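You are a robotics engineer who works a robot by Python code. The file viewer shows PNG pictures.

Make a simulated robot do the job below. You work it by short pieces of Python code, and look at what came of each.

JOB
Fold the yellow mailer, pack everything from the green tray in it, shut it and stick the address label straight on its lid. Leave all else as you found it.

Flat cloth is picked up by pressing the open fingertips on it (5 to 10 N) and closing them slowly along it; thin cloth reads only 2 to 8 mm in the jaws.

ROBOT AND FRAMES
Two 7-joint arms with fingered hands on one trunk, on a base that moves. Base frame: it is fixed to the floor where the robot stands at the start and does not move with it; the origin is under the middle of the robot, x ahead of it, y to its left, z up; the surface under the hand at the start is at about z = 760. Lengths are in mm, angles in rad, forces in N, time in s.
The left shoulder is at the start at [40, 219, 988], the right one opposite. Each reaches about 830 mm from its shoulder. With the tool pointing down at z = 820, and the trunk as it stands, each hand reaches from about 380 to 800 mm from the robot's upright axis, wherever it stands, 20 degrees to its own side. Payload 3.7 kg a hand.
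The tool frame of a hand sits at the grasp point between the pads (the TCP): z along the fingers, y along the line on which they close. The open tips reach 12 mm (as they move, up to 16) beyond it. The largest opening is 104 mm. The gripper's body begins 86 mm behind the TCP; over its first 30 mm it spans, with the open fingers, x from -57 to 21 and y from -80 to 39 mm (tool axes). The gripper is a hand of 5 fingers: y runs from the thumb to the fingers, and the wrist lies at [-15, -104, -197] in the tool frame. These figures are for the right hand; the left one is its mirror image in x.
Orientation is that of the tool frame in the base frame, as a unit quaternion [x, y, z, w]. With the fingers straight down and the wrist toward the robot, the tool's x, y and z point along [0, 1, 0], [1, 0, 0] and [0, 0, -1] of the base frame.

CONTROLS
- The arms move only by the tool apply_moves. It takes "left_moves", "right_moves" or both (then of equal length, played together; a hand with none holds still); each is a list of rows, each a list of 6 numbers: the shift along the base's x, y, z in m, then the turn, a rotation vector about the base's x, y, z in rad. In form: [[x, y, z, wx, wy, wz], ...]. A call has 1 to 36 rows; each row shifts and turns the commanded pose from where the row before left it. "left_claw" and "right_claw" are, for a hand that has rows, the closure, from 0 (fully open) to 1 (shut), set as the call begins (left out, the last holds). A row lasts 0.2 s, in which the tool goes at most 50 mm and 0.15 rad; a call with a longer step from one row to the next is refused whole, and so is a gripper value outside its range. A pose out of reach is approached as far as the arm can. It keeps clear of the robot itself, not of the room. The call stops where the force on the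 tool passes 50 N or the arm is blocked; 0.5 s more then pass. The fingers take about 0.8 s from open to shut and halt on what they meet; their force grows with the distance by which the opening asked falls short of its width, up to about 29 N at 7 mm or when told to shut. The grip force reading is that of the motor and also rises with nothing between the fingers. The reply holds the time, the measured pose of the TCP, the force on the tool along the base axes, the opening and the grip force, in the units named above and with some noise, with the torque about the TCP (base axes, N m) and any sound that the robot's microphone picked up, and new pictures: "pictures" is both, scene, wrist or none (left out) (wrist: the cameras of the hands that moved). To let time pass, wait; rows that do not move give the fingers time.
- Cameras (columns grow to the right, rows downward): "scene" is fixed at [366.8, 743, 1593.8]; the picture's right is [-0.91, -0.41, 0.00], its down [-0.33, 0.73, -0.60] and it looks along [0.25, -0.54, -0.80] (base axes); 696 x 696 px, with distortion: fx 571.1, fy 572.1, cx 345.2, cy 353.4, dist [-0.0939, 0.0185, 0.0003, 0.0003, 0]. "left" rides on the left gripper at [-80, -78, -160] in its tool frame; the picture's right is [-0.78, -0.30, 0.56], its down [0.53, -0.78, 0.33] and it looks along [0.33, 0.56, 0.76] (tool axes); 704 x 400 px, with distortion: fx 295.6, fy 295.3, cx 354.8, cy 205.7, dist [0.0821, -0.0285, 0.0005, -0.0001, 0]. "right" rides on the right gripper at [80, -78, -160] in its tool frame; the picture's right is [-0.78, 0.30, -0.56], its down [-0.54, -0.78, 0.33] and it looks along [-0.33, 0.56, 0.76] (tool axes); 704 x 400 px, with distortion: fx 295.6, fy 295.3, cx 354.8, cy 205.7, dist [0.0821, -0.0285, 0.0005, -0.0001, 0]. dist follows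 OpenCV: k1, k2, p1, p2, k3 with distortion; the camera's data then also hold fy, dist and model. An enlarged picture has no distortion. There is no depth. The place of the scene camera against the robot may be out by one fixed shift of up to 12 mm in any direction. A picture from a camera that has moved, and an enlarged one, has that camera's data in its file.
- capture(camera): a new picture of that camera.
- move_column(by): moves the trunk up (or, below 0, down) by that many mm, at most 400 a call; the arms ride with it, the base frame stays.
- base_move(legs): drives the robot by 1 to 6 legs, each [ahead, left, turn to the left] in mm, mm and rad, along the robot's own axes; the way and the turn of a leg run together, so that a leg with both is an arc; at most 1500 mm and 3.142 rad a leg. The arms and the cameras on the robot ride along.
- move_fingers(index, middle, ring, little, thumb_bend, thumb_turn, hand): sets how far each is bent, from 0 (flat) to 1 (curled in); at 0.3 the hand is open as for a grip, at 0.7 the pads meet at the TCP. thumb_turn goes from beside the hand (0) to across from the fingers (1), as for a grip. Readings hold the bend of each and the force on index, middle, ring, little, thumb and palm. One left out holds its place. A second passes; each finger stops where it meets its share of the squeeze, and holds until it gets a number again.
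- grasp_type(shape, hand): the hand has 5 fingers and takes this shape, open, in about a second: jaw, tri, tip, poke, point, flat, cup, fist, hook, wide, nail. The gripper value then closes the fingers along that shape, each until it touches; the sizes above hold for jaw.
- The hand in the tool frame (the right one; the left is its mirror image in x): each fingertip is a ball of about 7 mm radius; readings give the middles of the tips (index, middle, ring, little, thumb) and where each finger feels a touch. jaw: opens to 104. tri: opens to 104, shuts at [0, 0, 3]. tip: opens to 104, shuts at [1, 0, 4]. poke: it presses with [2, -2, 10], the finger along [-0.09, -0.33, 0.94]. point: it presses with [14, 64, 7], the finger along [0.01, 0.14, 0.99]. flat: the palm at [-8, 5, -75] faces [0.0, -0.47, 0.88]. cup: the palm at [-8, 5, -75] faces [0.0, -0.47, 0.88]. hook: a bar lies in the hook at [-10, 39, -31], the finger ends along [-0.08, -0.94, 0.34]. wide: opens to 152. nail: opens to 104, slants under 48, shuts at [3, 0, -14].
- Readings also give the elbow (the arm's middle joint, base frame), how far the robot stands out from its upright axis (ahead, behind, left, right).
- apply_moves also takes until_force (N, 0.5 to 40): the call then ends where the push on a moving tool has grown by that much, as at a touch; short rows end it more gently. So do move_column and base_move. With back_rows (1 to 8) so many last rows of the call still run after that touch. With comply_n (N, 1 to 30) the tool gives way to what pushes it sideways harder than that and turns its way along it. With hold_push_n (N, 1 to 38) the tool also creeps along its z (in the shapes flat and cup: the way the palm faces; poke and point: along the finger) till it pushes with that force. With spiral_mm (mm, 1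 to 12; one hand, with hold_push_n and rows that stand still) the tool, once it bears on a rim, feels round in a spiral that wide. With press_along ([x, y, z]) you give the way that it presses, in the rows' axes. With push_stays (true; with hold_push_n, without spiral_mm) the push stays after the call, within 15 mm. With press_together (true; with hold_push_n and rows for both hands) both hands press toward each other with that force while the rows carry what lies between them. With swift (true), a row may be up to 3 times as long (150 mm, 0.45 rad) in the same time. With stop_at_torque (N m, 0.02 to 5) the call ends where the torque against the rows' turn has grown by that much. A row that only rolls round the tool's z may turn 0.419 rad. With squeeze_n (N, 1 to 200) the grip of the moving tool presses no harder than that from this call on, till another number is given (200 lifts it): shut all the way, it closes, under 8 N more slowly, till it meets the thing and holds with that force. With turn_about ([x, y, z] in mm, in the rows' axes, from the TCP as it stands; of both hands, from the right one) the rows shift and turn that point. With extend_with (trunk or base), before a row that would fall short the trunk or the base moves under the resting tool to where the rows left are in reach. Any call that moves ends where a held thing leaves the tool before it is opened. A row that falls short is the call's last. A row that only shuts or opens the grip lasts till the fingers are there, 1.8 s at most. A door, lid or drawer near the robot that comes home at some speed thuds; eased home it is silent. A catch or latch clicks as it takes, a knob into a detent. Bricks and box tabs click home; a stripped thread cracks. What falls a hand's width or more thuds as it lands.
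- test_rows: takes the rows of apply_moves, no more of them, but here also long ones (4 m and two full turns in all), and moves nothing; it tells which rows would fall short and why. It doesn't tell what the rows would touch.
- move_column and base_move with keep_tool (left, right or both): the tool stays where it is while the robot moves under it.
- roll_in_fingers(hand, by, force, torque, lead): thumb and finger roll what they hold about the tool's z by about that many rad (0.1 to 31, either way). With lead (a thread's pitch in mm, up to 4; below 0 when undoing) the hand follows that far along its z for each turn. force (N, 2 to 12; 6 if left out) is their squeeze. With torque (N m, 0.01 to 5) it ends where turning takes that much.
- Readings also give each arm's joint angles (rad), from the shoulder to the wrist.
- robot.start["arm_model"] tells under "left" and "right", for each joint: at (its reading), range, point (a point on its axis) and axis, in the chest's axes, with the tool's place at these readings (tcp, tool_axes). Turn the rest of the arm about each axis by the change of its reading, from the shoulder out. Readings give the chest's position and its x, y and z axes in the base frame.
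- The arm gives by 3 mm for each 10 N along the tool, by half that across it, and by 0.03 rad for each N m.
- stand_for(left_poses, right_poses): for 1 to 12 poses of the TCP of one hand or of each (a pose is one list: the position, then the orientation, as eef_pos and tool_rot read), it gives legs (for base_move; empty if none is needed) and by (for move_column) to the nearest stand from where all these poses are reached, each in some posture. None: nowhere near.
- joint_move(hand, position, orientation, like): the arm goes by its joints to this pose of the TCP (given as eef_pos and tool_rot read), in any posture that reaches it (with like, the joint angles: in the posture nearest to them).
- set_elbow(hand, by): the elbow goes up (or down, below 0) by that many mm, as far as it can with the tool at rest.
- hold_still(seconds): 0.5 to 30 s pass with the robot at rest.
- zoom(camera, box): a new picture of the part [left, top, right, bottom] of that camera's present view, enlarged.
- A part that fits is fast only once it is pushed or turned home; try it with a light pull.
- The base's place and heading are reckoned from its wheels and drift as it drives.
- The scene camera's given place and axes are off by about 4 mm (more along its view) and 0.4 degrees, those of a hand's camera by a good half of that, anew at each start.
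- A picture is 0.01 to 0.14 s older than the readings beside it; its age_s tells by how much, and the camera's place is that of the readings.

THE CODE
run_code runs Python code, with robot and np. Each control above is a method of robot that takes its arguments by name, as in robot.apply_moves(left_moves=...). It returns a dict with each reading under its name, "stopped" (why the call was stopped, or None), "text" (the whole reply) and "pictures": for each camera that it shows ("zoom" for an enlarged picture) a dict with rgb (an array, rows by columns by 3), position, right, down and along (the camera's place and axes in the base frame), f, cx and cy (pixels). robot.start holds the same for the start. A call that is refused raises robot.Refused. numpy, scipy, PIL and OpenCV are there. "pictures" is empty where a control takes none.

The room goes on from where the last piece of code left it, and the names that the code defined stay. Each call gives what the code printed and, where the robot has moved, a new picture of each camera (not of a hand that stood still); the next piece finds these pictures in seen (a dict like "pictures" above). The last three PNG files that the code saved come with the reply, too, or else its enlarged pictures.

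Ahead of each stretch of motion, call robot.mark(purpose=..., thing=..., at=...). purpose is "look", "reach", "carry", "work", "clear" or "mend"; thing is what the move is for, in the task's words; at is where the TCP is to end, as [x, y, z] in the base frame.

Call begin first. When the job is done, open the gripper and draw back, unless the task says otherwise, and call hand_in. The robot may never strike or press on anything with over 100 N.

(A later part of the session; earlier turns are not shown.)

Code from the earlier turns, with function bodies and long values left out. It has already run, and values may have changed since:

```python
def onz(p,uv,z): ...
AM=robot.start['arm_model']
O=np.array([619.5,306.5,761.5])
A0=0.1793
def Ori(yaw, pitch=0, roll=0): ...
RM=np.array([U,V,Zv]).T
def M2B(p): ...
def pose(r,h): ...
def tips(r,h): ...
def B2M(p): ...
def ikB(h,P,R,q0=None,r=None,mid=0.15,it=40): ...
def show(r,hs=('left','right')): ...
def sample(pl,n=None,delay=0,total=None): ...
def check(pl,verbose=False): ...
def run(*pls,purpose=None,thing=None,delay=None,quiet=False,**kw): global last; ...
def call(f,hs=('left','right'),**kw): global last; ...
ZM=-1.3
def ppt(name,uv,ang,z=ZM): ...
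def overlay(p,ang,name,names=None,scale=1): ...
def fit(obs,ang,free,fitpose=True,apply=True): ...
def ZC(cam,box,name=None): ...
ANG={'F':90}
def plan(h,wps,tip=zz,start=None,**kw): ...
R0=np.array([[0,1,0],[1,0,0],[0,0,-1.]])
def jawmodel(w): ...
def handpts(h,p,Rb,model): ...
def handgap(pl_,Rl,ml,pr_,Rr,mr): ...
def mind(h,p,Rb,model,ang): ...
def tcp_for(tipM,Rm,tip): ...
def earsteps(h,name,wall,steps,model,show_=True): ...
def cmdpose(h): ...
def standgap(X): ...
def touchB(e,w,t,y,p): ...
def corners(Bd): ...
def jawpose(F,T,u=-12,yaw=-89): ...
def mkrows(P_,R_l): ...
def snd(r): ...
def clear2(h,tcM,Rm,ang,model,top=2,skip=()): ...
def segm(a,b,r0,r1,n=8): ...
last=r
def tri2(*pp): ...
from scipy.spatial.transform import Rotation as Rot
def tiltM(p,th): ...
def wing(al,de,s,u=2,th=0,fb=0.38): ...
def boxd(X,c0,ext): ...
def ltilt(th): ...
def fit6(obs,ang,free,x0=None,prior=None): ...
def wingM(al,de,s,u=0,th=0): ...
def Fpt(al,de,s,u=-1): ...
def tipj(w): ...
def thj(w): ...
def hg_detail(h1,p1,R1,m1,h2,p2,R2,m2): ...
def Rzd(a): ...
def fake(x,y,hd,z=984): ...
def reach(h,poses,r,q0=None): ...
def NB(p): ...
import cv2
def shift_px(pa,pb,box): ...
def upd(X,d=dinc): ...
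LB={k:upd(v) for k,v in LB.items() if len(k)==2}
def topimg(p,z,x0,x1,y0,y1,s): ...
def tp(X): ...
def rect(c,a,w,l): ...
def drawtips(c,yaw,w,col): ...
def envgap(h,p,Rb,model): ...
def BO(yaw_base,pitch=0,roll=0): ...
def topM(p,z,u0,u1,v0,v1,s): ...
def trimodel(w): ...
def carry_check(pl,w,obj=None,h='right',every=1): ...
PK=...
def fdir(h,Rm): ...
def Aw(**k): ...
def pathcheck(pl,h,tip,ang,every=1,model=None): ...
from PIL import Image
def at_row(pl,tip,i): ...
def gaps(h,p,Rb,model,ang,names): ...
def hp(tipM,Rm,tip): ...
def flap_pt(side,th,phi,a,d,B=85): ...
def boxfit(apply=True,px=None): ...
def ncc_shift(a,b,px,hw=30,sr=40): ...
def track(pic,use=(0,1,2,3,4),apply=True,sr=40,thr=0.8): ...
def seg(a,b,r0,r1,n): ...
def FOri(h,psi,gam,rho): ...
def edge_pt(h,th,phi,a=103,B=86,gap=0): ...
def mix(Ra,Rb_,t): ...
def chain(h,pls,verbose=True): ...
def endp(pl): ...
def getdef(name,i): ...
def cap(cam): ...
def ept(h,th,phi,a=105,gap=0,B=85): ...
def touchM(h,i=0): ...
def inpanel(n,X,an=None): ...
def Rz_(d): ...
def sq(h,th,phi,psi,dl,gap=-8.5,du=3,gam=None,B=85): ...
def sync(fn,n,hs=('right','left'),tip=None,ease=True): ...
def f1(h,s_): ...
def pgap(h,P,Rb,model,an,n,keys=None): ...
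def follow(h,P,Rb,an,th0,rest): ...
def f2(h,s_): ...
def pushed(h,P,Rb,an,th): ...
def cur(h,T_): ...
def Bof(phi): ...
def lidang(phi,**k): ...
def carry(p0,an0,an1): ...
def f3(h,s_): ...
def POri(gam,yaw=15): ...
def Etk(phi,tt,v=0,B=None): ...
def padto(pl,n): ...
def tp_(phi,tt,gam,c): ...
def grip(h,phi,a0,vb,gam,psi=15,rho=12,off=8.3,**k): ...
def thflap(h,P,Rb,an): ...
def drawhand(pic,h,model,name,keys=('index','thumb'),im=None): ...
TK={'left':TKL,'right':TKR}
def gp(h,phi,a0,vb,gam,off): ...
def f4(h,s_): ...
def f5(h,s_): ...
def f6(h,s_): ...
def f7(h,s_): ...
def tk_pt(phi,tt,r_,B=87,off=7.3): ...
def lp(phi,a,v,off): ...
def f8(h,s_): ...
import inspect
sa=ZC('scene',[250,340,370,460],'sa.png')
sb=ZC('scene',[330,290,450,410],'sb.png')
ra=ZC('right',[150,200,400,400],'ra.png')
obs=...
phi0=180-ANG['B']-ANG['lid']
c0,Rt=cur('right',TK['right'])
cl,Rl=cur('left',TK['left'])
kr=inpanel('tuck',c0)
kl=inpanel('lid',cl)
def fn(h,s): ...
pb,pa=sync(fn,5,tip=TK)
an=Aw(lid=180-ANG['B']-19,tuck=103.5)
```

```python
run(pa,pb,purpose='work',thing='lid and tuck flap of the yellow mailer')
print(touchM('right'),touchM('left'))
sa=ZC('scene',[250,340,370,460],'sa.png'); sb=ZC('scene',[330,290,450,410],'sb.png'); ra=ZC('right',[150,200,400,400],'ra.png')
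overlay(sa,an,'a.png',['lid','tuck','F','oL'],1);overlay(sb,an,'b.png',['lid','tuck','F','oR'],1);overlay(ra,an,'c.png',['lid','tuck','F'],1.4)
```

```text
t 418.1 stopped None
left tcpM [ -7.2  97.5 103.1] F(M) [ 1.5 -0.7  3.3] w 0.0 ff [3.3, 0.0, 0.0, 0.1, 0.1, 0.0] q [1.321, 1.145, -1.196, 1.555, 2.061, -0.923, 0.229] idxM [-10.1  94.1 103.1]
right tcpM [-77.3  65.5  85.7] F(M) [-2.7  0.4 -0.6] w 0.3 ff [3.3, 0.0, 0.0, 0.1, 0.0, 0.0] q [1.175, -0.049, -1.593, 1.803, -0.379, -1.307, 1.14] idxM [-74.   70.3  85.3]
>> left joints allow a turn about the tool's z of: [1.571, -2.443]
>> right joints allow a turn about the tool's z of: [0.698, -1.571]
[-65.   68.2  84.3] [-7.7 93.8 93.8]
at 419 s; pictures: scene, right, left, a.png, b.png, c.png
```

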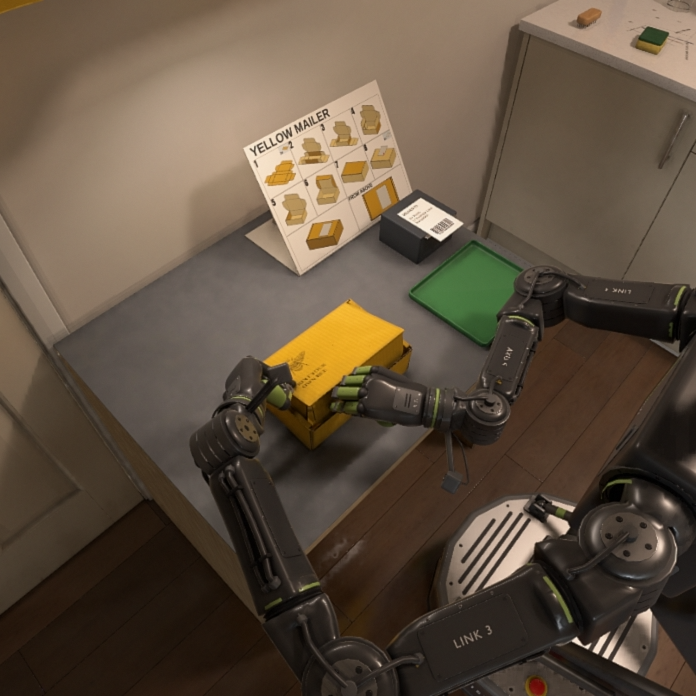

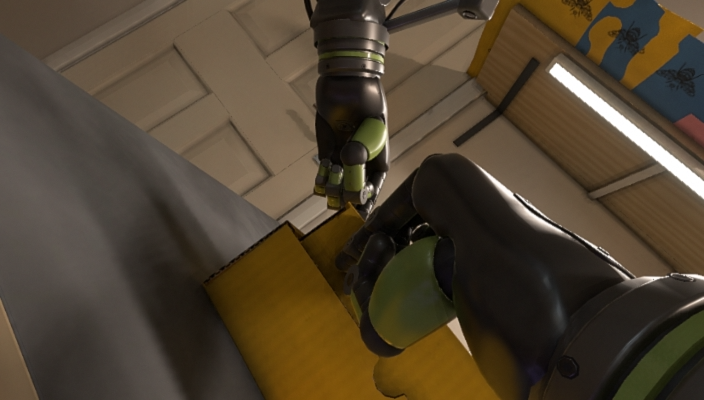

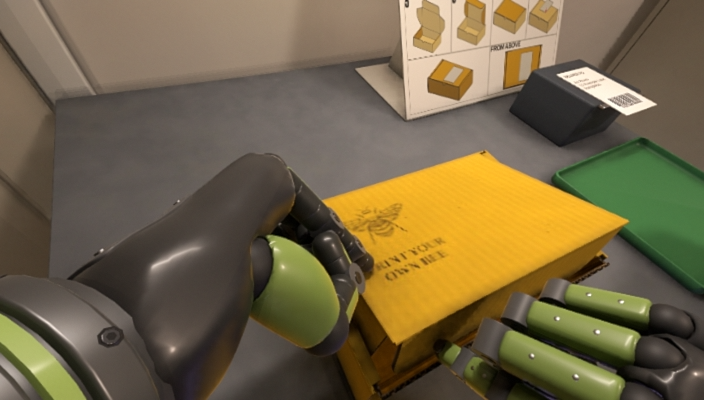

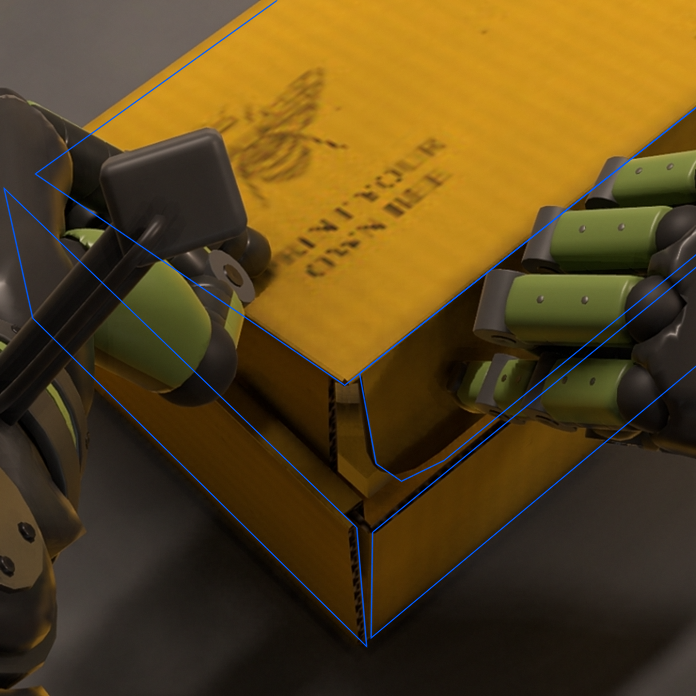

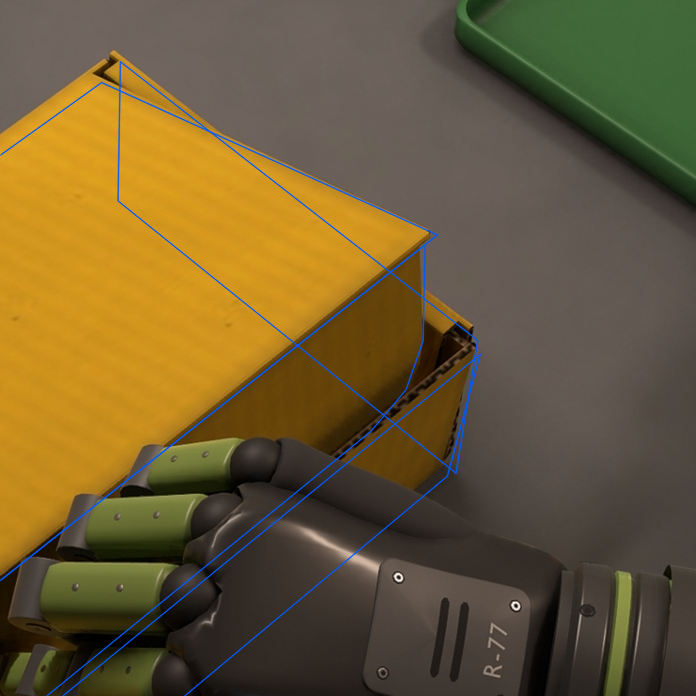

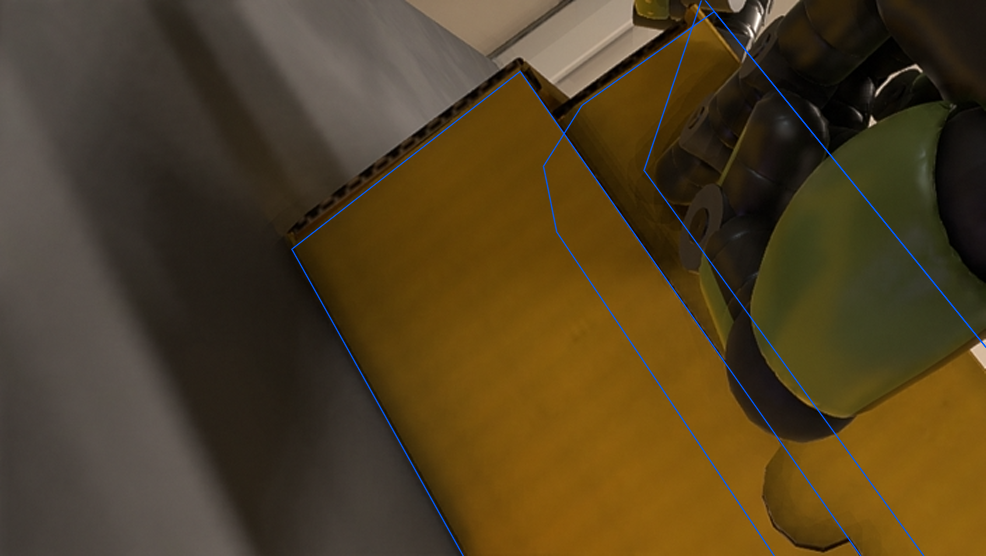

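```python
obs=[(sa,'oL',(-75.4,183.5),ZM,(353,523)),(sa,'oL',(-75.4,115.1),ZM,(361,640)),(sa,'lid',(286.6,105.1),ZM,(345,382)),
     (sb,'oR',(75.4,-183.5),ZM,(113,52)),(sb,'lid',(286.6,-105.1),ZM,(431,236)),(sb,'oR',(-75.4,-183.5),ZM,(472,327)),
     (ra,'oL',(-75.4,183.5),ZM,(520/1.4,60/1.4)),(ra,'oL',(-75.4,115.1),ZM,(284/1.4,236/1.4))]
y=fit(obs,ANG,['lid'],True,True)
phi0=180-ANG['B']-ANG['lid'];print('phi',phi0)
c0,Rt=cur('right',TK['right']); cl,Rl=cur('left',TK['left'])
kl=inpanel('lid',cl); print(kl)
def fn(h,s):
    phi=phi0+(-1.0-phi0)*s; an=Aw(lid=180-ANG['B']-phi)
    return ppt('lid',kl[:2],an,ZM+kl[2])[0],Rl
pa,=sync(fn,7,hs=('left',),tip=TK)
pb=plan('right',[(c0+[-18,-2,4],Rt,50),(c0+[-45,-22,22],Rt,70)],tip=TK['right'],spline=True); print(pb['n'])
an=Aw(lid=180-ANG['B'],tuck=86)
print(fn('left',1)[0],gaps('left',*endp(pa),PK,an,['tuck','lid','F','oL','bL','B']),hg_detail('right',*endp(pb),PK,'left',*endp(pa),PK)[0],envgap('left',*endp(pa),PK))
check(pa);check(pb)
```

```text
shift(M) [2.4 0.2 0. ] turn deg 0.34 {'lid': 71.1} res mm [-0.1 -0.2  0.5  0.4 -0.7  0.9 -0.4  1.6 -0.1 -0.6 -0.6  1.8  1.1  1.7  0.9  1. ]
phi 18.158312707448047
[231.3  92.7  -6.8]
left start offset [0. 0. 0.] 0.0
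5
[-15.6  92.7  72. ] index/lid -2 index/bL 8 index/oL 13 curl/bL 16 94.0 table 68 tray 333 items 343 disp 425 label 443 stand 222
left rows 7 margin 0.82 err 0.0 elbow z 932
every row is in reach
left fingertips at the last pose, as now bent (base frame): [[637.0, 327.0, 836.0], [656.0, 365.0, 864.0], [663.0, 381.0, 859.0], [668.0, 394.0, 856.0], [649.0, 351.0, 870.0]]
right rows 5 margin 0.34 err 0.0 elbow z 833
every row is in reach
right fingertips at the last pose, as now bent (base frame): [[524.0, 320.0, 868.0], [483.0, 309.0, 897.0], [477.0, 293.0, 905.0], [474.0, 282.0, 910.0], [484.0, 323.0, 888.0]]
at 419 s; pictures: scene
```

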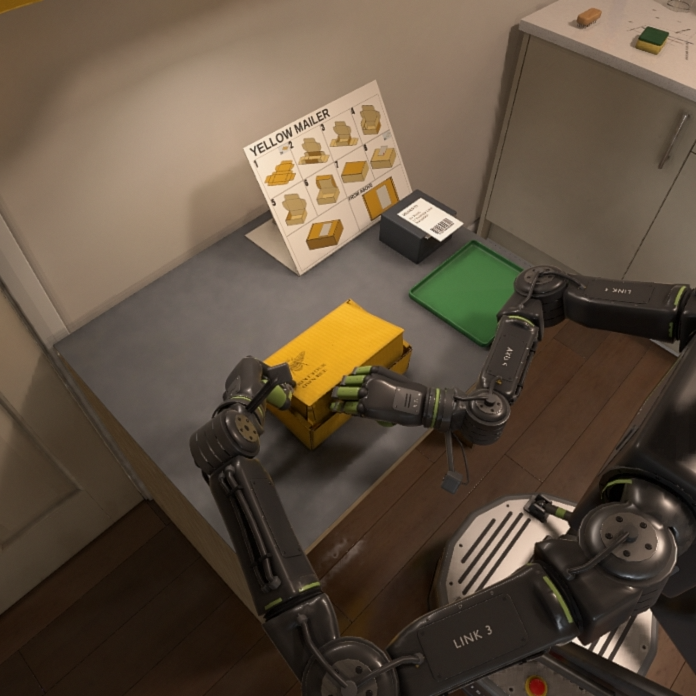

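```python
pa2=dict(pa); 
run(pa,padto(pb,9),delay={'left':2},purpose='work',thing='lid of the yellow mailer')
print(touchM('left'))
sa=ZC('scene',[250,340,370,460],'sa.png'); sb=ZC('scene',[330,290,450,410],'sb.png'); ra=ZC('right',[150,200,400,400],'ra.png')
```

```text
t 420.9 stopped None
left tcpM [-15.9  97.3  75.1] F(M) [-0.4 -2.4  4.4] w 0.0 ff [3.8, 0.0, 0.0, 0.0, 0.1, 0.0] q [1.246, 1.166, -1.199, 1.581, 2.072, -0.864, 0.18] idxM [-15.6  93.4  74.4]
right tcpM [-123.9   41.7  109.4] F(M) [ 0.   0.4 -0.3] w 0.3 ff [0.1, 0.0, 0.0, 0.0, 0.0, 0.1] q [1.176, -0.042, -1.587, 1.998, -0.361, -1.484, 1.066] idxM [-122.7   44.5  107. ]
>> left joints allow a turn about the tool's z of: [1.571, -2.443]
>> right joints allow a turn about the tool's z of: [0.698, -1.745]
[-12.6  92.3  66.1]
at 421 s; pictures: scene, right, left, sa.png, sb.png, ra.png
```

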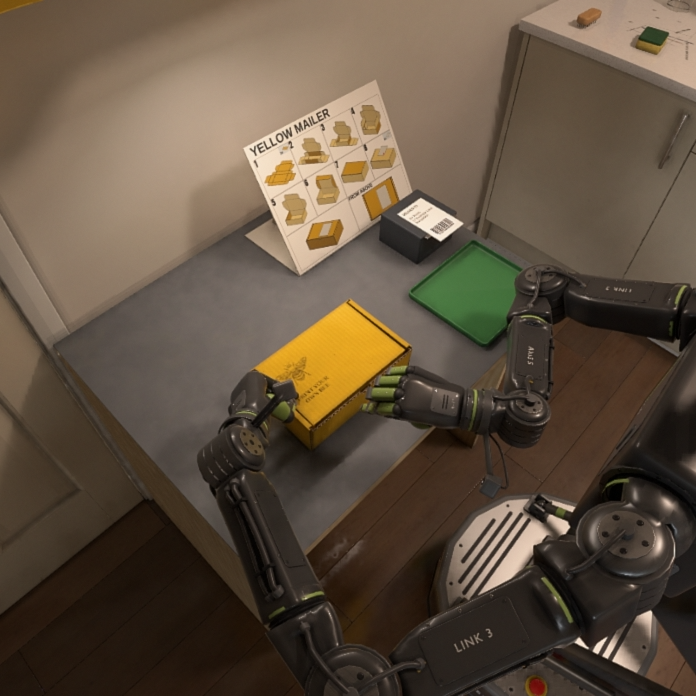

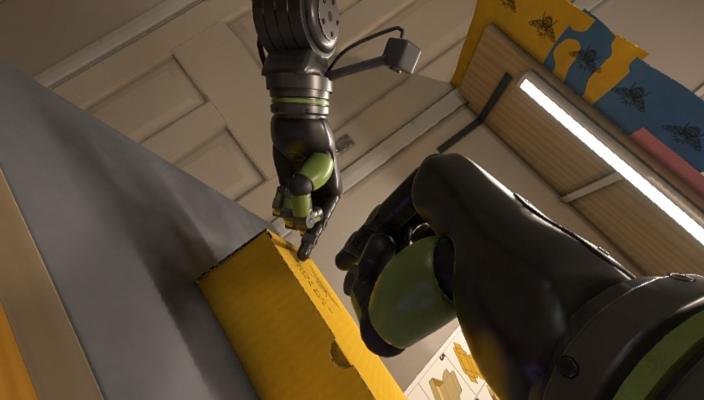

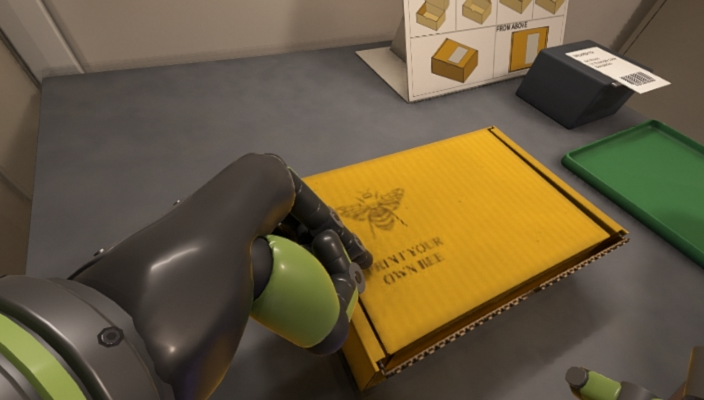

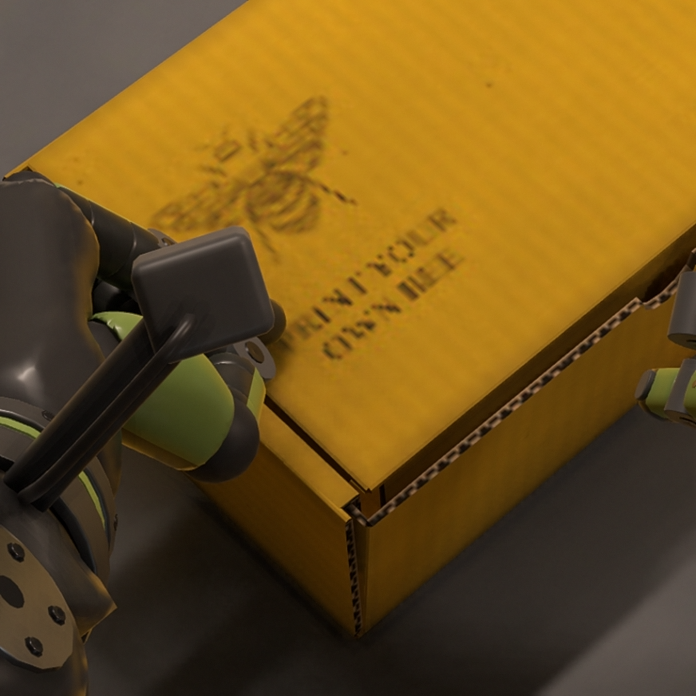

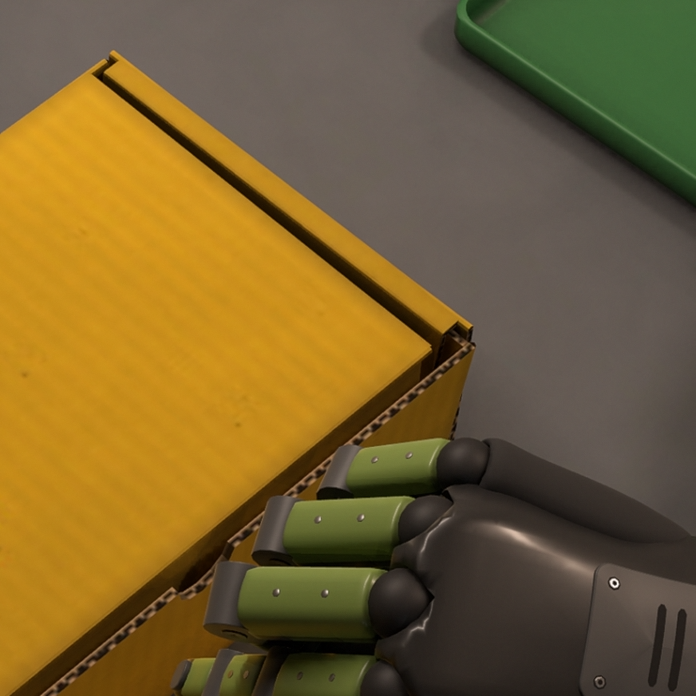

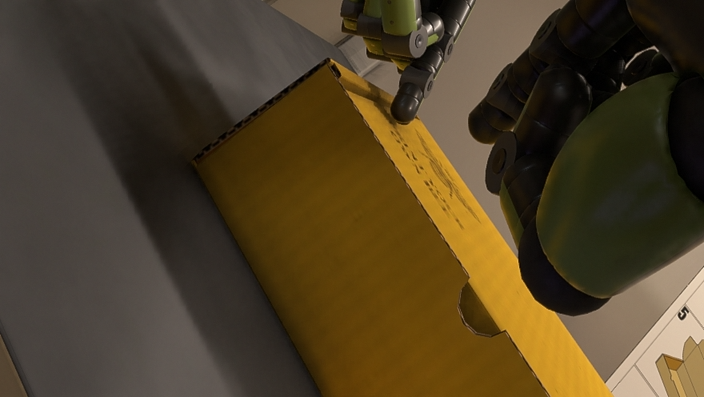

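```python
obs=[(sa,'oL',(-75.4,183.5),ZM,(350,521)),(sa,'oL',(-75.4,115.1),ZM,(358,637)),(sa,'lid',(286.6,105.1),ZM,(369,491)),
     (sb,'oR',(75.4,-183.5),ZM,(113,52)),(sb,'lid',(286.6,-105.1),ZM,(431,348)),(sb,'oR',(-75.4,-183.5),ZM,(471,327)),
     (ra,'oL',(-75.4,183.5),ZM,(331,60)),(ra,'oL',(-75.4,115.1),ZM,(193,160))]
y=fit(obs,ANG,['lid'],True,True)
phi0=180-ANG['B']-ANG['lid'];print('phi',phi0); ANG['tuck']=85
robot.mark(purpose='work',thing='lid of the yellow mailer',at=[float(a) for a in np.round(pose(last,'left')[0]-[0,0,4])])
call('apply_moves',hs=('left',),left_moves=[[0,0,-0.0015,0,0,0]]*4,until_force=6)
print(touchM('left'))
sa=ZC('scene',[250,340,370,460],'sa.png'); sb=ZC('scene',[330,290,450,410],'sb.png')
```

```text
shift(M) [ 1.  -0.2  0. ] turn deg -0.13 {'lid': 90.3} res mm [-0.1 -0.5  0.6  0.4 -0.9  0.2 -0.7  1.   0.6 -0.1 -0.8  1.4  0.2  1.2  0.3  1.3]
phi -1.0460598283640934
t 422.1 stopped stopped in row 4 (left hand): the force on the tool changed by as much as was asked; the commanded pose now lies on the row's line, as far along as the tool got
left tcpM [-16.4  98.7  75.8] F(M) [-1.3  0.   2.3] w 0.0 ff [2.2, 0.0, 0.0, 0.1, 0.1, 0.1] q [1.292, 1.168, -1.255, 1.578, 2.093, -0.853, 0.173] idxM [-16.1  94.8  75.1]
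>> left joints allow a turn about the tool's z of: [1.571, -2.443]
>> stopped in row 4 (left hand): the force on the tool changed by as much as was asked; the commanded pose now lies on the row's line, as far along as the tool got
[-13.5  93.5  66.9]
at 422 s; pictures: scene, sa.png, sb.png
```

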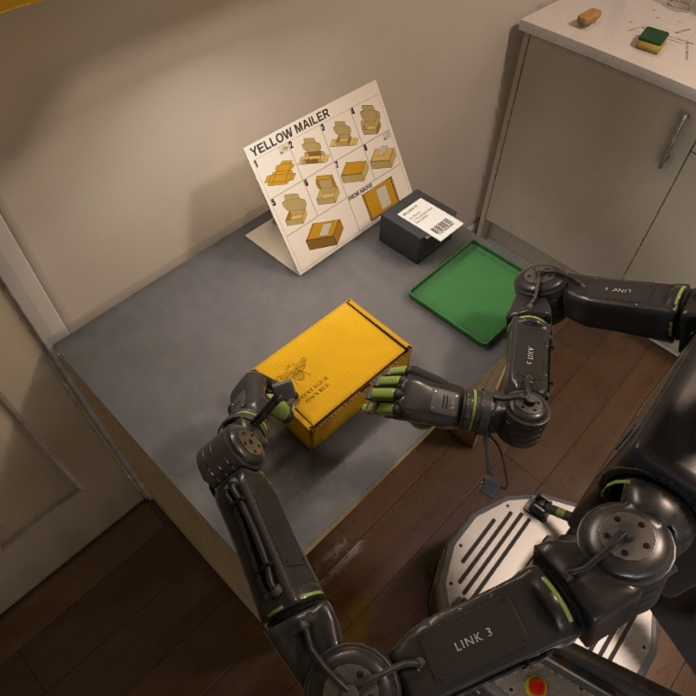

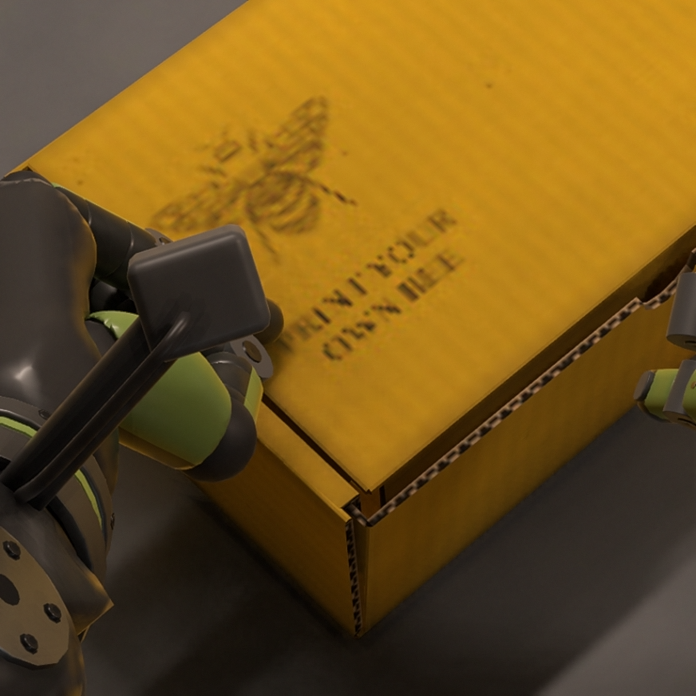

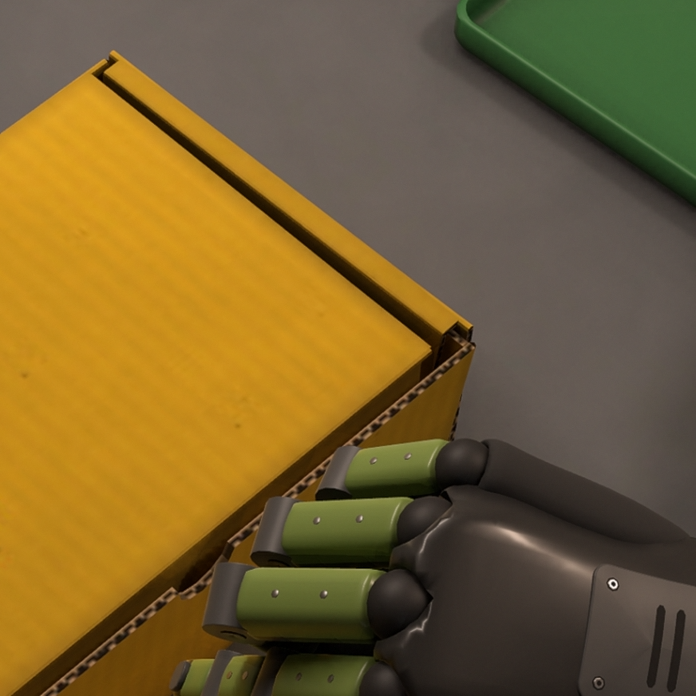

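```python
cz=ZC('scene',[345,165,415,235],'cz.png'); lz=ZC('scene',[375,180,475,280],'lz.png'); ll=ZC('left',[490,0,704,140],'ll.png')
print(LB)
```

```text
{'FL': array([ 544.7, -115.4,  833. ]), 'BL': array([ 651.9, -153.9,  833. ]), 'BR': array([ 626. , -226.1,  833. ]), 'FR': array([ 518.5, -185. ,  833. ])}
at 422 s; pictures: cz.png, lz.png, ll.png
```

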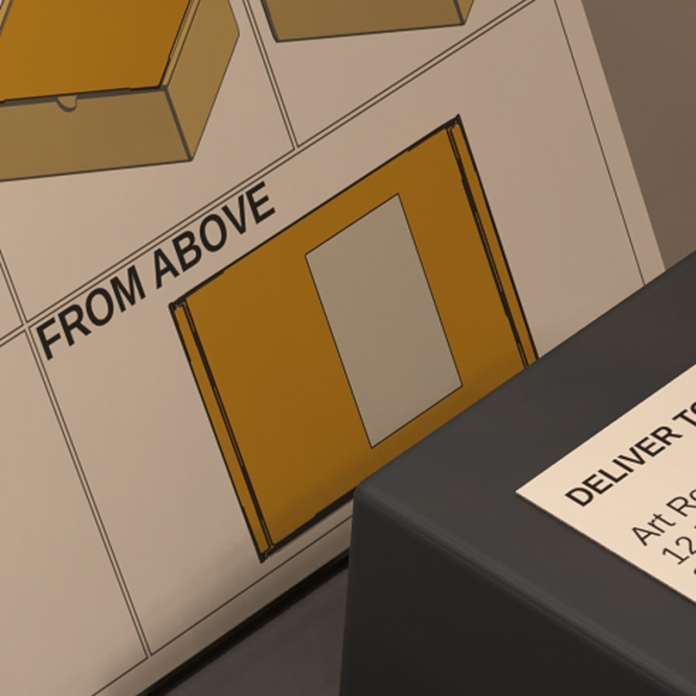

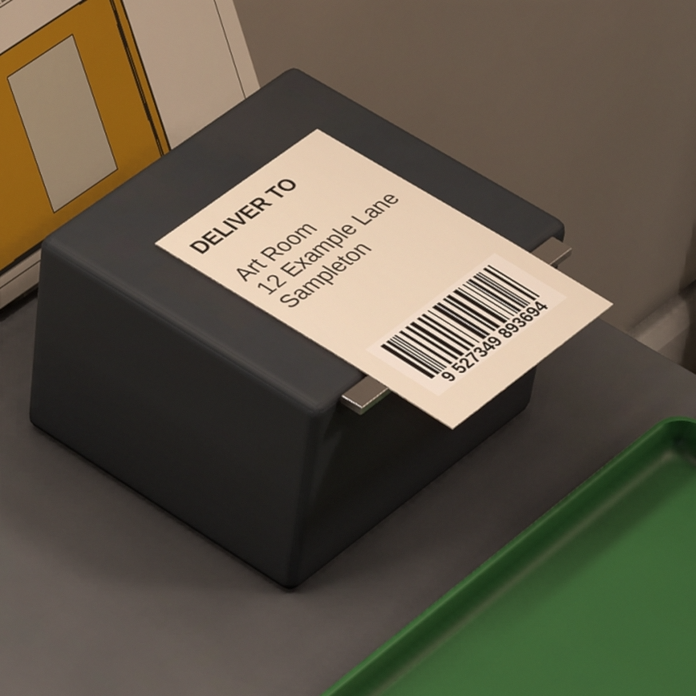

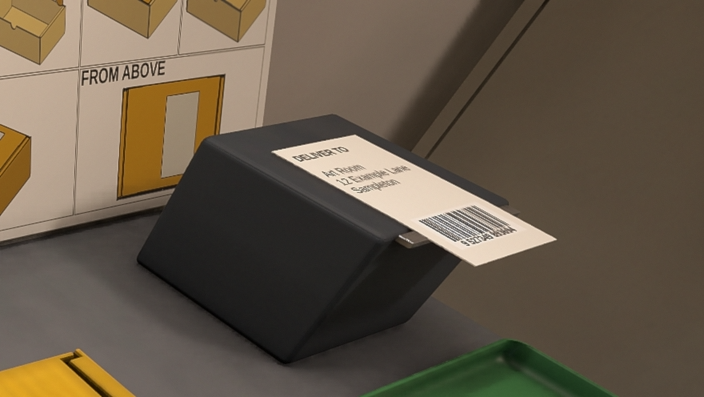

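```python
# card: plane homography. box outline in (u,v): TL=(75.4,116.4) TR=(75.4,-116.4) BL=(-76,116.4)
from scipy.optimize import least_squares
bx=np.array([(170,305),(459,116),(261,562)],float); lbp=np.array([(305,256),(399,194),(462,385),(372,448)],float)
def f(y):
    H=np.r_[y[:8],1].reshape(3,3); cu,cv,hl,hw=y[8:]
    W=np.array([(75.6,116.4),(75.6,-116.4),(-75.6,116.4),(cu+hl,cv+hw),(cu+hl,cv-hw),(cu-hl,cv-hw),(cu-hl,cv+hw)])
    Q=np.c_[W,np.ones(7)]@H.T; Q=Q[:,:2]/Q[:,2:]
    return (Q-np.vstack([bx,lbp])).ravel()
s=least_squares(f,[-.6,-1.2,360,-1.7,.8,340,0,0,0,-20,57,38],x_scale=[1,1,100,1,1,100,1e-4,1e-4,1,1,1,1]); print(s.x[8:],np.abs(s.fun).max())
# label by two cameras
ps={'BL':(155,243),'BR':(317,129),'FR':(613,304),'FL':(454,429)}; pl_={'BL':(272,151),'BR':(355,135),'FR':(557,239),'FL':(476,266)}
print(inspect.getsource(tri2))
for k in ps: print(k,tri2(lz,ps[k],ll,pl_[k]),onz(lz,ps[k],833)[0])
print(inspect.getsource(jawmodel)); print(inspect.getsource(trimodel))
```

```text
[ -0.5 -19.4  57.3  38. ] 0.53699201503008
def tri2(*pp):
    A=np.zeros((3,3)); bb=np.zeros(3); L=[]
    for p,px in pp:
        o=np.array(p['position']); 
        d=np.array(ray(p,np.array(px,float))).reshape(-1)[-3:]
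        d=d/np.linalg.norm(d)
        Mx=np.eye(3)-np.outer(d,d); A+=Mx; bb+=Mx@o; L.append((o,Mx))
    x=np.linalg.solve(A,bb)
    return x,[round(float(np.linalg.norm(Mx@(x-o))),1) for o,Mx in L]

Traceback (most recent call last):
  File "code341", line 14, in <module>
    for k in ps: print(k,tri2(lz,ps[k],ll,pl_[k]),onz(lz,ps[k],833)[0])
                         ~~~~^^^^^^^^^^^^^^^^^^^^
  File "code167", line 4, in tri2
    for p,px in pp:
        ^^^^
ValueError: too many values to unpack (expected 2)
at 422 s; pictures: none, as the robot has not moved
```

```python
for k in ps: print(k,tri2((lz,ps[k]),(ll,pl_[k])),onz(lz,ps[k],833)[0])
print(R0, O, np.degrees(A0))
print({k:last[k] for k in last if k.startswith(('chest','trunk','robot'))})
```

```text
BL (array([ 651.6, -154.9,  833. ]), [0.8, 0.8]) [ 652.4 -155.2  833. ]
BR (array([ 625.5, -225.9,  832.8]), [0.8, 0.8]) [ 626.3 -226.1  833. ]
FR (array([ 518.4, -186. ,  832.8]), [0.5, 0.5]) [ 518.9 -186.2  833. ]
FL (array([ 544.1, -115.4,  832.4]), [0.5, 0.5]) [ 544.4 -115.   833. ]
[[ 0.  1.  0.]
 [ 1.  0.  0.]
 [ 0.  0. -1.]] [620.  233.  762.6] -21.692478180938032
{'trunk travel left (down, up)': [-227.0, 245.0], 'robot x, y, heading': [64.0, 250.7, -0.305], 'chest position': [66.3, 253.0, 987.8], 'chest axes': [[0.9551, -0.2963, -0.0008], [0.2963, 0.9551, -0.0022], [0.0014, 0.0019, 1.0]]}
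at 422 s; pictures: none, as the robot has not moved
```

```python
LB={'BL':np.array([652.,-155.05,832.8]),'BR':np.array([625.9,-226.,832.8]),'FR':np.array([518.65,-186.1,832.8]),'FL':np.array([544.25,-115.2,832.8])}
LHD=np.radians(-20.3); LU=np.array([np.cos(LHD),np.sin(LHD),0]); LV=np.array([-np.sin(LHD),np.cos(LHD),0]); LF=(LB['FL']+LB['FR'])/2
def RLab(hd,p,beta):
    """base orientation: pinch normal in the vertical plane along heading hd; beta>0 turns the fingers to the left about the pinch axis"""
    return Rot.from_euler('z',hd).as_matrix()@Ori(0,p,0)@Rot.from_euler('y',beta,degrees=True).as_matrix()
print(RLab(0,58,20))
TP=np.array([0,0,3.5])
TM=trimodel(0); lo,hi=np.array(AM['right']['range']).T; print(lo,hi)
for p in (56,62,66):
  for beta in (0,15,30):
    q=np.array(last['right_joint angles']); out=[]
    for nm,X,hd in (('disp',LF+13*LU+[0,0,6],LHD),('box',M2B(np.array([-46,-19.4,86.])),A0)):
        Rb=RLab(hd,p,beta); P=X-Rb@TP
        q1,ep,er,pts=ikB('right',P,Rb,q,it=150,mid=0.05); m=np.minimum(q1-lo,hi-q1)
        out.append('%s m%.2f(j%d) e%.0f elb%s %s'%(nm,m.min(),m.argmin()+1,ep,pts[3].round(0),envgap('right',P,Rb,TM)[:17]))
    print(p,beta,' | '.join(out))
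```

```text
[[-0.3  0.5  0.8]
 [ 0.9  0.   0.3]
 [ 0.2  0.8 -0.5]]
[-1.2 -0.4 -2.6  0.  -2.9 -2.  -3. ] [3.  2.6 2.6 2.5 2.9 2.  3. ]
56 0 disp m0.41(j4) e0 elb[  89. -262.  880.] table 42 tray 27  | box m0.17(j2) e0 elb[240.  64. 746.] table 52 tray 199
56 15 disp m0.48(j4) e0 elb[  55. -269.  888.] table 36 tray 20  | box m0.35(j2) e0 elb[239.   6. 744.] table 46 tray 156
56 30 disp m0.62(j4) e0 elb[  31. -245.  832.] table 23 tray 16  | box m0.53(j2) e0 elb[233. -52. 753.] table 33 tray 106
62 0 disp m0.44(j4) e0 elb[  87. -258.  869.] table 19 tray 4 i | box m0.19(j2) e0 elb[232.  59. 739.] table 28 tray 194
62 15 disp m0.51(j4) e0 elb[  54. -265.  877.] table 14 tray -1  | box m0.37(j2) e0 elb[231.   2. 738.] table 23 tray 148
62 30 disp m0.28(j7) e0 elb[  35. -255.  852.] table 2 tray 0 it | box m0.54(j2) e0 elb[226. -54. 748.] table 12 tray 97 
66 0 disp m0.47(j4) e0 elb[  86. -255.  861.] table 3 tray -11  | box m0.21(j2) e0 elb[228.  56. 735.] table 13 tray 190
66 15 disp m0.54(j4) e0 elb[  55. -263.  871.] table -1 tray -16 | box m0.38(j2) e0 elb[227.  -1. 735.] table 8 tray 143 
66 30 disp m0.13(j7) e0 elb[  47. -267.  882.] table -10 tray -1 | box m0.55(j2) e0 elb[222. -56. 746.] table 0 tray 92 i
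at 422 s; pictures: none, as the robot has not moved
```

```python
RG=RLab(LHD,57,15)
Xg=LF+13*LU+[0,0,5]; Xpre=LF-28*LU+[0,0,6]
toM=lambda Rb: RM.T@Rb
c0,Rt=cur('right',TP); print(c0,M2B(c0))
Rg_M=toM(RG)
pr=plan('right',[(np.array([-135,-50,120.]),mix(Rt,Rg_M,0.3),200),(B2M(Xpre-22*LU+120*LV+[0,0,32]),mix(Rt,Rg_M,0.8),220),(B2M(Xpre),Rg_M,150)],tip=TP,spline=True)
check(pr)
ANG['tuck']=85
pathcheck(pr,'right',TP,ANG,every=1,model=trimodel(50))
P,Rb=cmdpose('right'); print(mind('right',P,Rb,jawmodel(104),ANG),hg_detail('right',P,Rb,jawmodel(104),'left',*cmdpose('left'),PK))
cl,Rl=cur('left',TK['left']); print(cl)
pl=plan('left',[(cl+[0,0,8],Rl,25),(cl+[8,14,36],Rl,70)],tip=TK['left'],spline=True); print(pl['n'])
```

```text
[-121.8   44.   106.8] [523.1 318.9 869.4]
right rows 15 margin 0.07 err 0.0 elbow z 805
every row is in reach
right fingertips at the last pose, as now bent (base frame): [[505.0, -139.0, 840.0], [459.0, -147.0, 861.0], [448.0, -162.0, 861.0], [441.0, -173.0, 860.0], [466.0, -133.0, 860.0]]
r [-121.8   44.   106.8] thumb/F 48 thumb/tuck 56 thumb/lid 56 table 77 tray 199 items 210 disp 399 label 393 stand 354
r [-125.6   29.3  109.1] thumb/F 52 thumb/lid 61 thumb/tuck 61 table 79 tray 195 items 206 disp 390 label 389 stand 359
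r [-132.3   -1.1  113.6] thumb/F 61 thumb/lid 69 thumb/tuck 69 table 83 tray 188 items 200 disp 371 label 371 stand 367
r [-135.7  -38.1  118.6] thumb/F 66 thumb/tuck 75 thumb/lid 75 table 87 tray 180 items 189 disp 346 label 344 stand 372
r [-128.8  -76.8  122.6] thumb/F 62 thumb/eFR 66 thumb/oR 69 table 90 tray 159 items 167 disp 316 label 311 stand 368
r [-110.5 -113.7  124.6] thumb/F 49 thumb/eFR 50 thumb/oR 51 table 90 tray 136 items 142 disp 280 label 273 stand 353
r [ -86.2 -147.2  124.7] thumb/oR 49 thumb/F 50 thumb/bR 51 table 88 tray 113 items 115 disp 243 label 234 stand 332
r [ -59.7 -178.8  122.9] thumb/oR 69 thumb/bR 69 thumb/F 72 table 85 tray 93 items 94 disp 203 label 196 stand 308
r [ -33.1 -210.3  119.4] rest/z0 80 thumb/oR 96 thumb/bR 96 table 80 tray 75 items 73 disp 163 label 157 stand 284
r [  -8.8 -243.2  113.9] rest/z0 73 thumb/eFR 126 thumb/oR 126 table 73 tray 65 items 59 disp 124 label 121 stand 260
r [   7.9 -273.3  107.6] rest/z0 66 thumb/eFR 153 thumb/oR 154 table 66 tray 59 items 52 disp 93 label 92 stand 242
r [  17.3 -299.1  101.3] rest/z0 59 thumb/eFR 177 index/oR 177 table 59 tray 53 items 46 disp 73 label 67 stand 231
r [  23.6 -325.6   94.3] rest/z0 52 rest/oR 196 rest/F 196 table 51 tray 46 items 39 disp 60 label 46 stand 223
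r [  27.7 -352.5   86.9] rest/z0 44 rest/oR 213 rest/F 215 table 44 tray 38 items 31 disp 52 label 34 stand 216
r [  30.4 -377.8   79.7] rest/z0 37 rest/oR 232 rest/F 233 table 36 tray 31 items 24 disp 46 label 26 stand 210
r [  31.5 -389.9   76.2] rest/z0 33 rest/oR 241 rest/bR 243 table 32 tray 27 items 21 disp 43 label 23 stand 208
thumb/F 54 thumb/z0 57 thumb/tuck 62 (np.float64(64.4), array([-105.,   82.,  150.]), np.float64(7.0), array([-58., 137., 111.]), np.float64(10.5))
[-16.5  93.2  73. ]
5
at 422 s; pictures: scene
```

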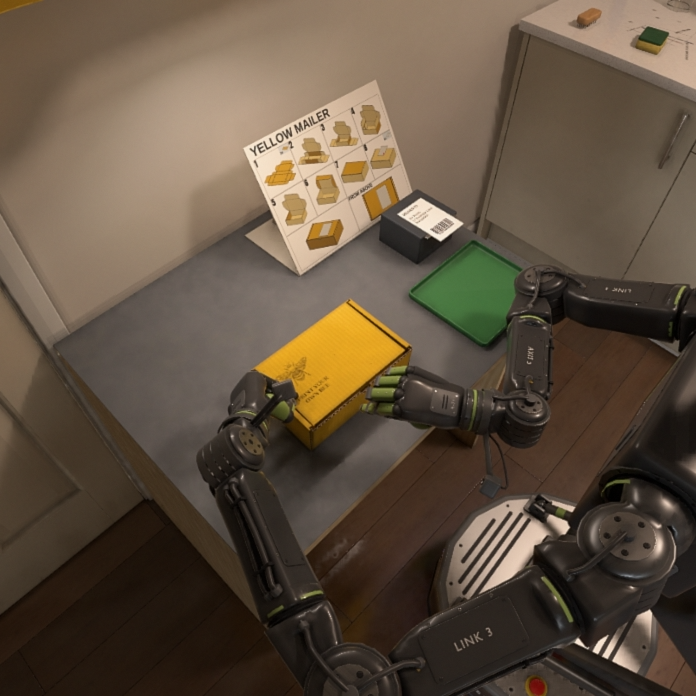

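```python
pr=plan('right',[(np.array([-112,-50,126.]),mix(Rt,Rg_M,0.25),200),(B2M(Xpre-8*LU+130*LV+[0,0,34]),mix(Rt,Rg_M,0.75),220),(B2M(Xpre),Rg_M,140)],tip=TP,spline=True)
check(pr)
P,Rr=sample(pr)
for i in (1,2,3,4,5,6,-4,-3,-2,-1):
    Rb=Rr[i].as_matrix(); m=trimodel(80 if 0<i<3 else 32); print(B2M(P[i]+Rb@TP),mind('right',P[i],Rb,m,ANG),envgap('right',P[i],Rb,m))
robot.mark(purpose='reach',thing='address label',at=[float(a) for a in np.round(pr['tc'][-1])])
call('grasp_type',hs=('right',),shape='tri',hand='right')
run(pr,padto(pl,pr['n']),right_claw=0.71)
print(np.array(last['right_fingertips']),last['right_elbow'] if 'right_elbow' in last else '')
sa=ZC('scene',[240,280,430,470],'sa.png'); lz=ZC('scene',[395,185,535,325],'lz.png'); r1=cap('right')
Image.fromarray(cv2.resize(r1['rgb'],None,fx=1.5,fy=1.5,interpolation=cv2.INTER_CUBIC)).save('r1.png')
```

```text
right rows 15 margin 0.15 err 0.0 elbow z 826
every row is in reach
right fingertips at the last pose, as now bent (base frame): [[505.0, -139.0, 840.0], [459.0, -147.0, 861.0], [448.0, -162.0, 861.0], [441.0, -173.0, 860.0], [466.0, -133.0, 860.0]]
[-121.6   28.9  110.3] thumb/F 51 thumb/lid 60 thumb/tuck 60 table 69 tray 193 items 204 disp 388 label 386 stand 355
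[-120.3   -2.3  117.2] thumb/F 52 thumb/lid 61 thumb/tuck 61 table 75 tray 181 items 192 disp 364 label 365 stand 358
[-114.8  -39.5  124.4] thumb/F 52 thumb/lid 59 thumb/tuck 59 table 96 tray 168 items 177 disp 334 label 333 stand 357
[-100.9  -77.4  129.2] thumb/F 46 thumb/lid 53 thumb/tuck 53 table 98 tray 151 items 157 disp 299 label 297 stand 347
[ -79.2 -113.4  130.9] thumb/oR 39 thumb/F 39 thumb/bR 40 table 97 tray 129 items 132 disp 261 label 257 stand 329
[ -53.9 -147.1  129.7] thumb/oR 50 thumb/bR 50 thumb/eFR 53 table 94 tray 112 items 111 disp 222 label 217 stand 307
[  32.1 -326.1   93.4] rest/z0 51 rest/oR 193 rest/F 194 table 51 tray 42 items 41 disp 51 label 37 stand 215
[  32.6 -352.    86.5] rest/z0 44 rest/oR 211 rest/F 213 table 43 tray 35 items 35 disp 47 label 27 stand 212
[  32.  -377.1   79.7] rest/z0 37 rest/oR 231 rest/F 232 table 36 tray 30 items 30 disp 44 label 21 stand 209
[  31.5 -389.9   76.2] rest/z0 33 rest/oR 241 rest/bR 243 table 32 tray 27 items 28 disp 43 label 18 stand 208
t 423.0 stopped None
right tcpM [-125.    41.9  109.3] F(M) [0.  0.2 0.2] w 93.7 ff [0.0, 0.0, 0.0, 0.1, 0.0, 0.0] q [1.178, -0.042, -1.585, 2.0, -0.36, -1.484, 1.063] idxM [-107.5   79.6  146.2]
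t 427.3 stopped None
right tcpM [  30.2 -388.5   77.8] F(M) [-0.7 -0.4 -0.3] w 30.1 ff [0.0, 0.0, 0.0, 0.0, 0.0, 0.0] q [0.855, 1.257, -1.269, 2.182, -0.696, -0.822, 2.053] idxM [  44.4 -377.7   95. ]
left tcpM [ -8.1 111.3 110.7] F(M) [0.3 0.1 0.1] w 0.0 ff [0.0, 0.0, 0.1, 0.0, 0.0, 0.1] q [1.319, 1.148, -1.173, 1.515, 2.082, -0.965, 0.194] idxM [ -8.4 107.7 109.9]
>> left joints allow a turn about the tool's z of: [1.396, -2.269]
>> right joints allow a turn about the tool's z of: [2.094, -0.698]
[[  9.4  22.3   5.3]
 [ -8.8  22.2   3.7]
 [-24.6  -7.4 -54.9]
 [-36.6  -8.7 -62.3]
 [  0.2 -23.5   3.1]] [38.3, -278.3, 914.9]
at 427 s; pictures: scene, right, left, sa.png, lz.png, r1.png
```

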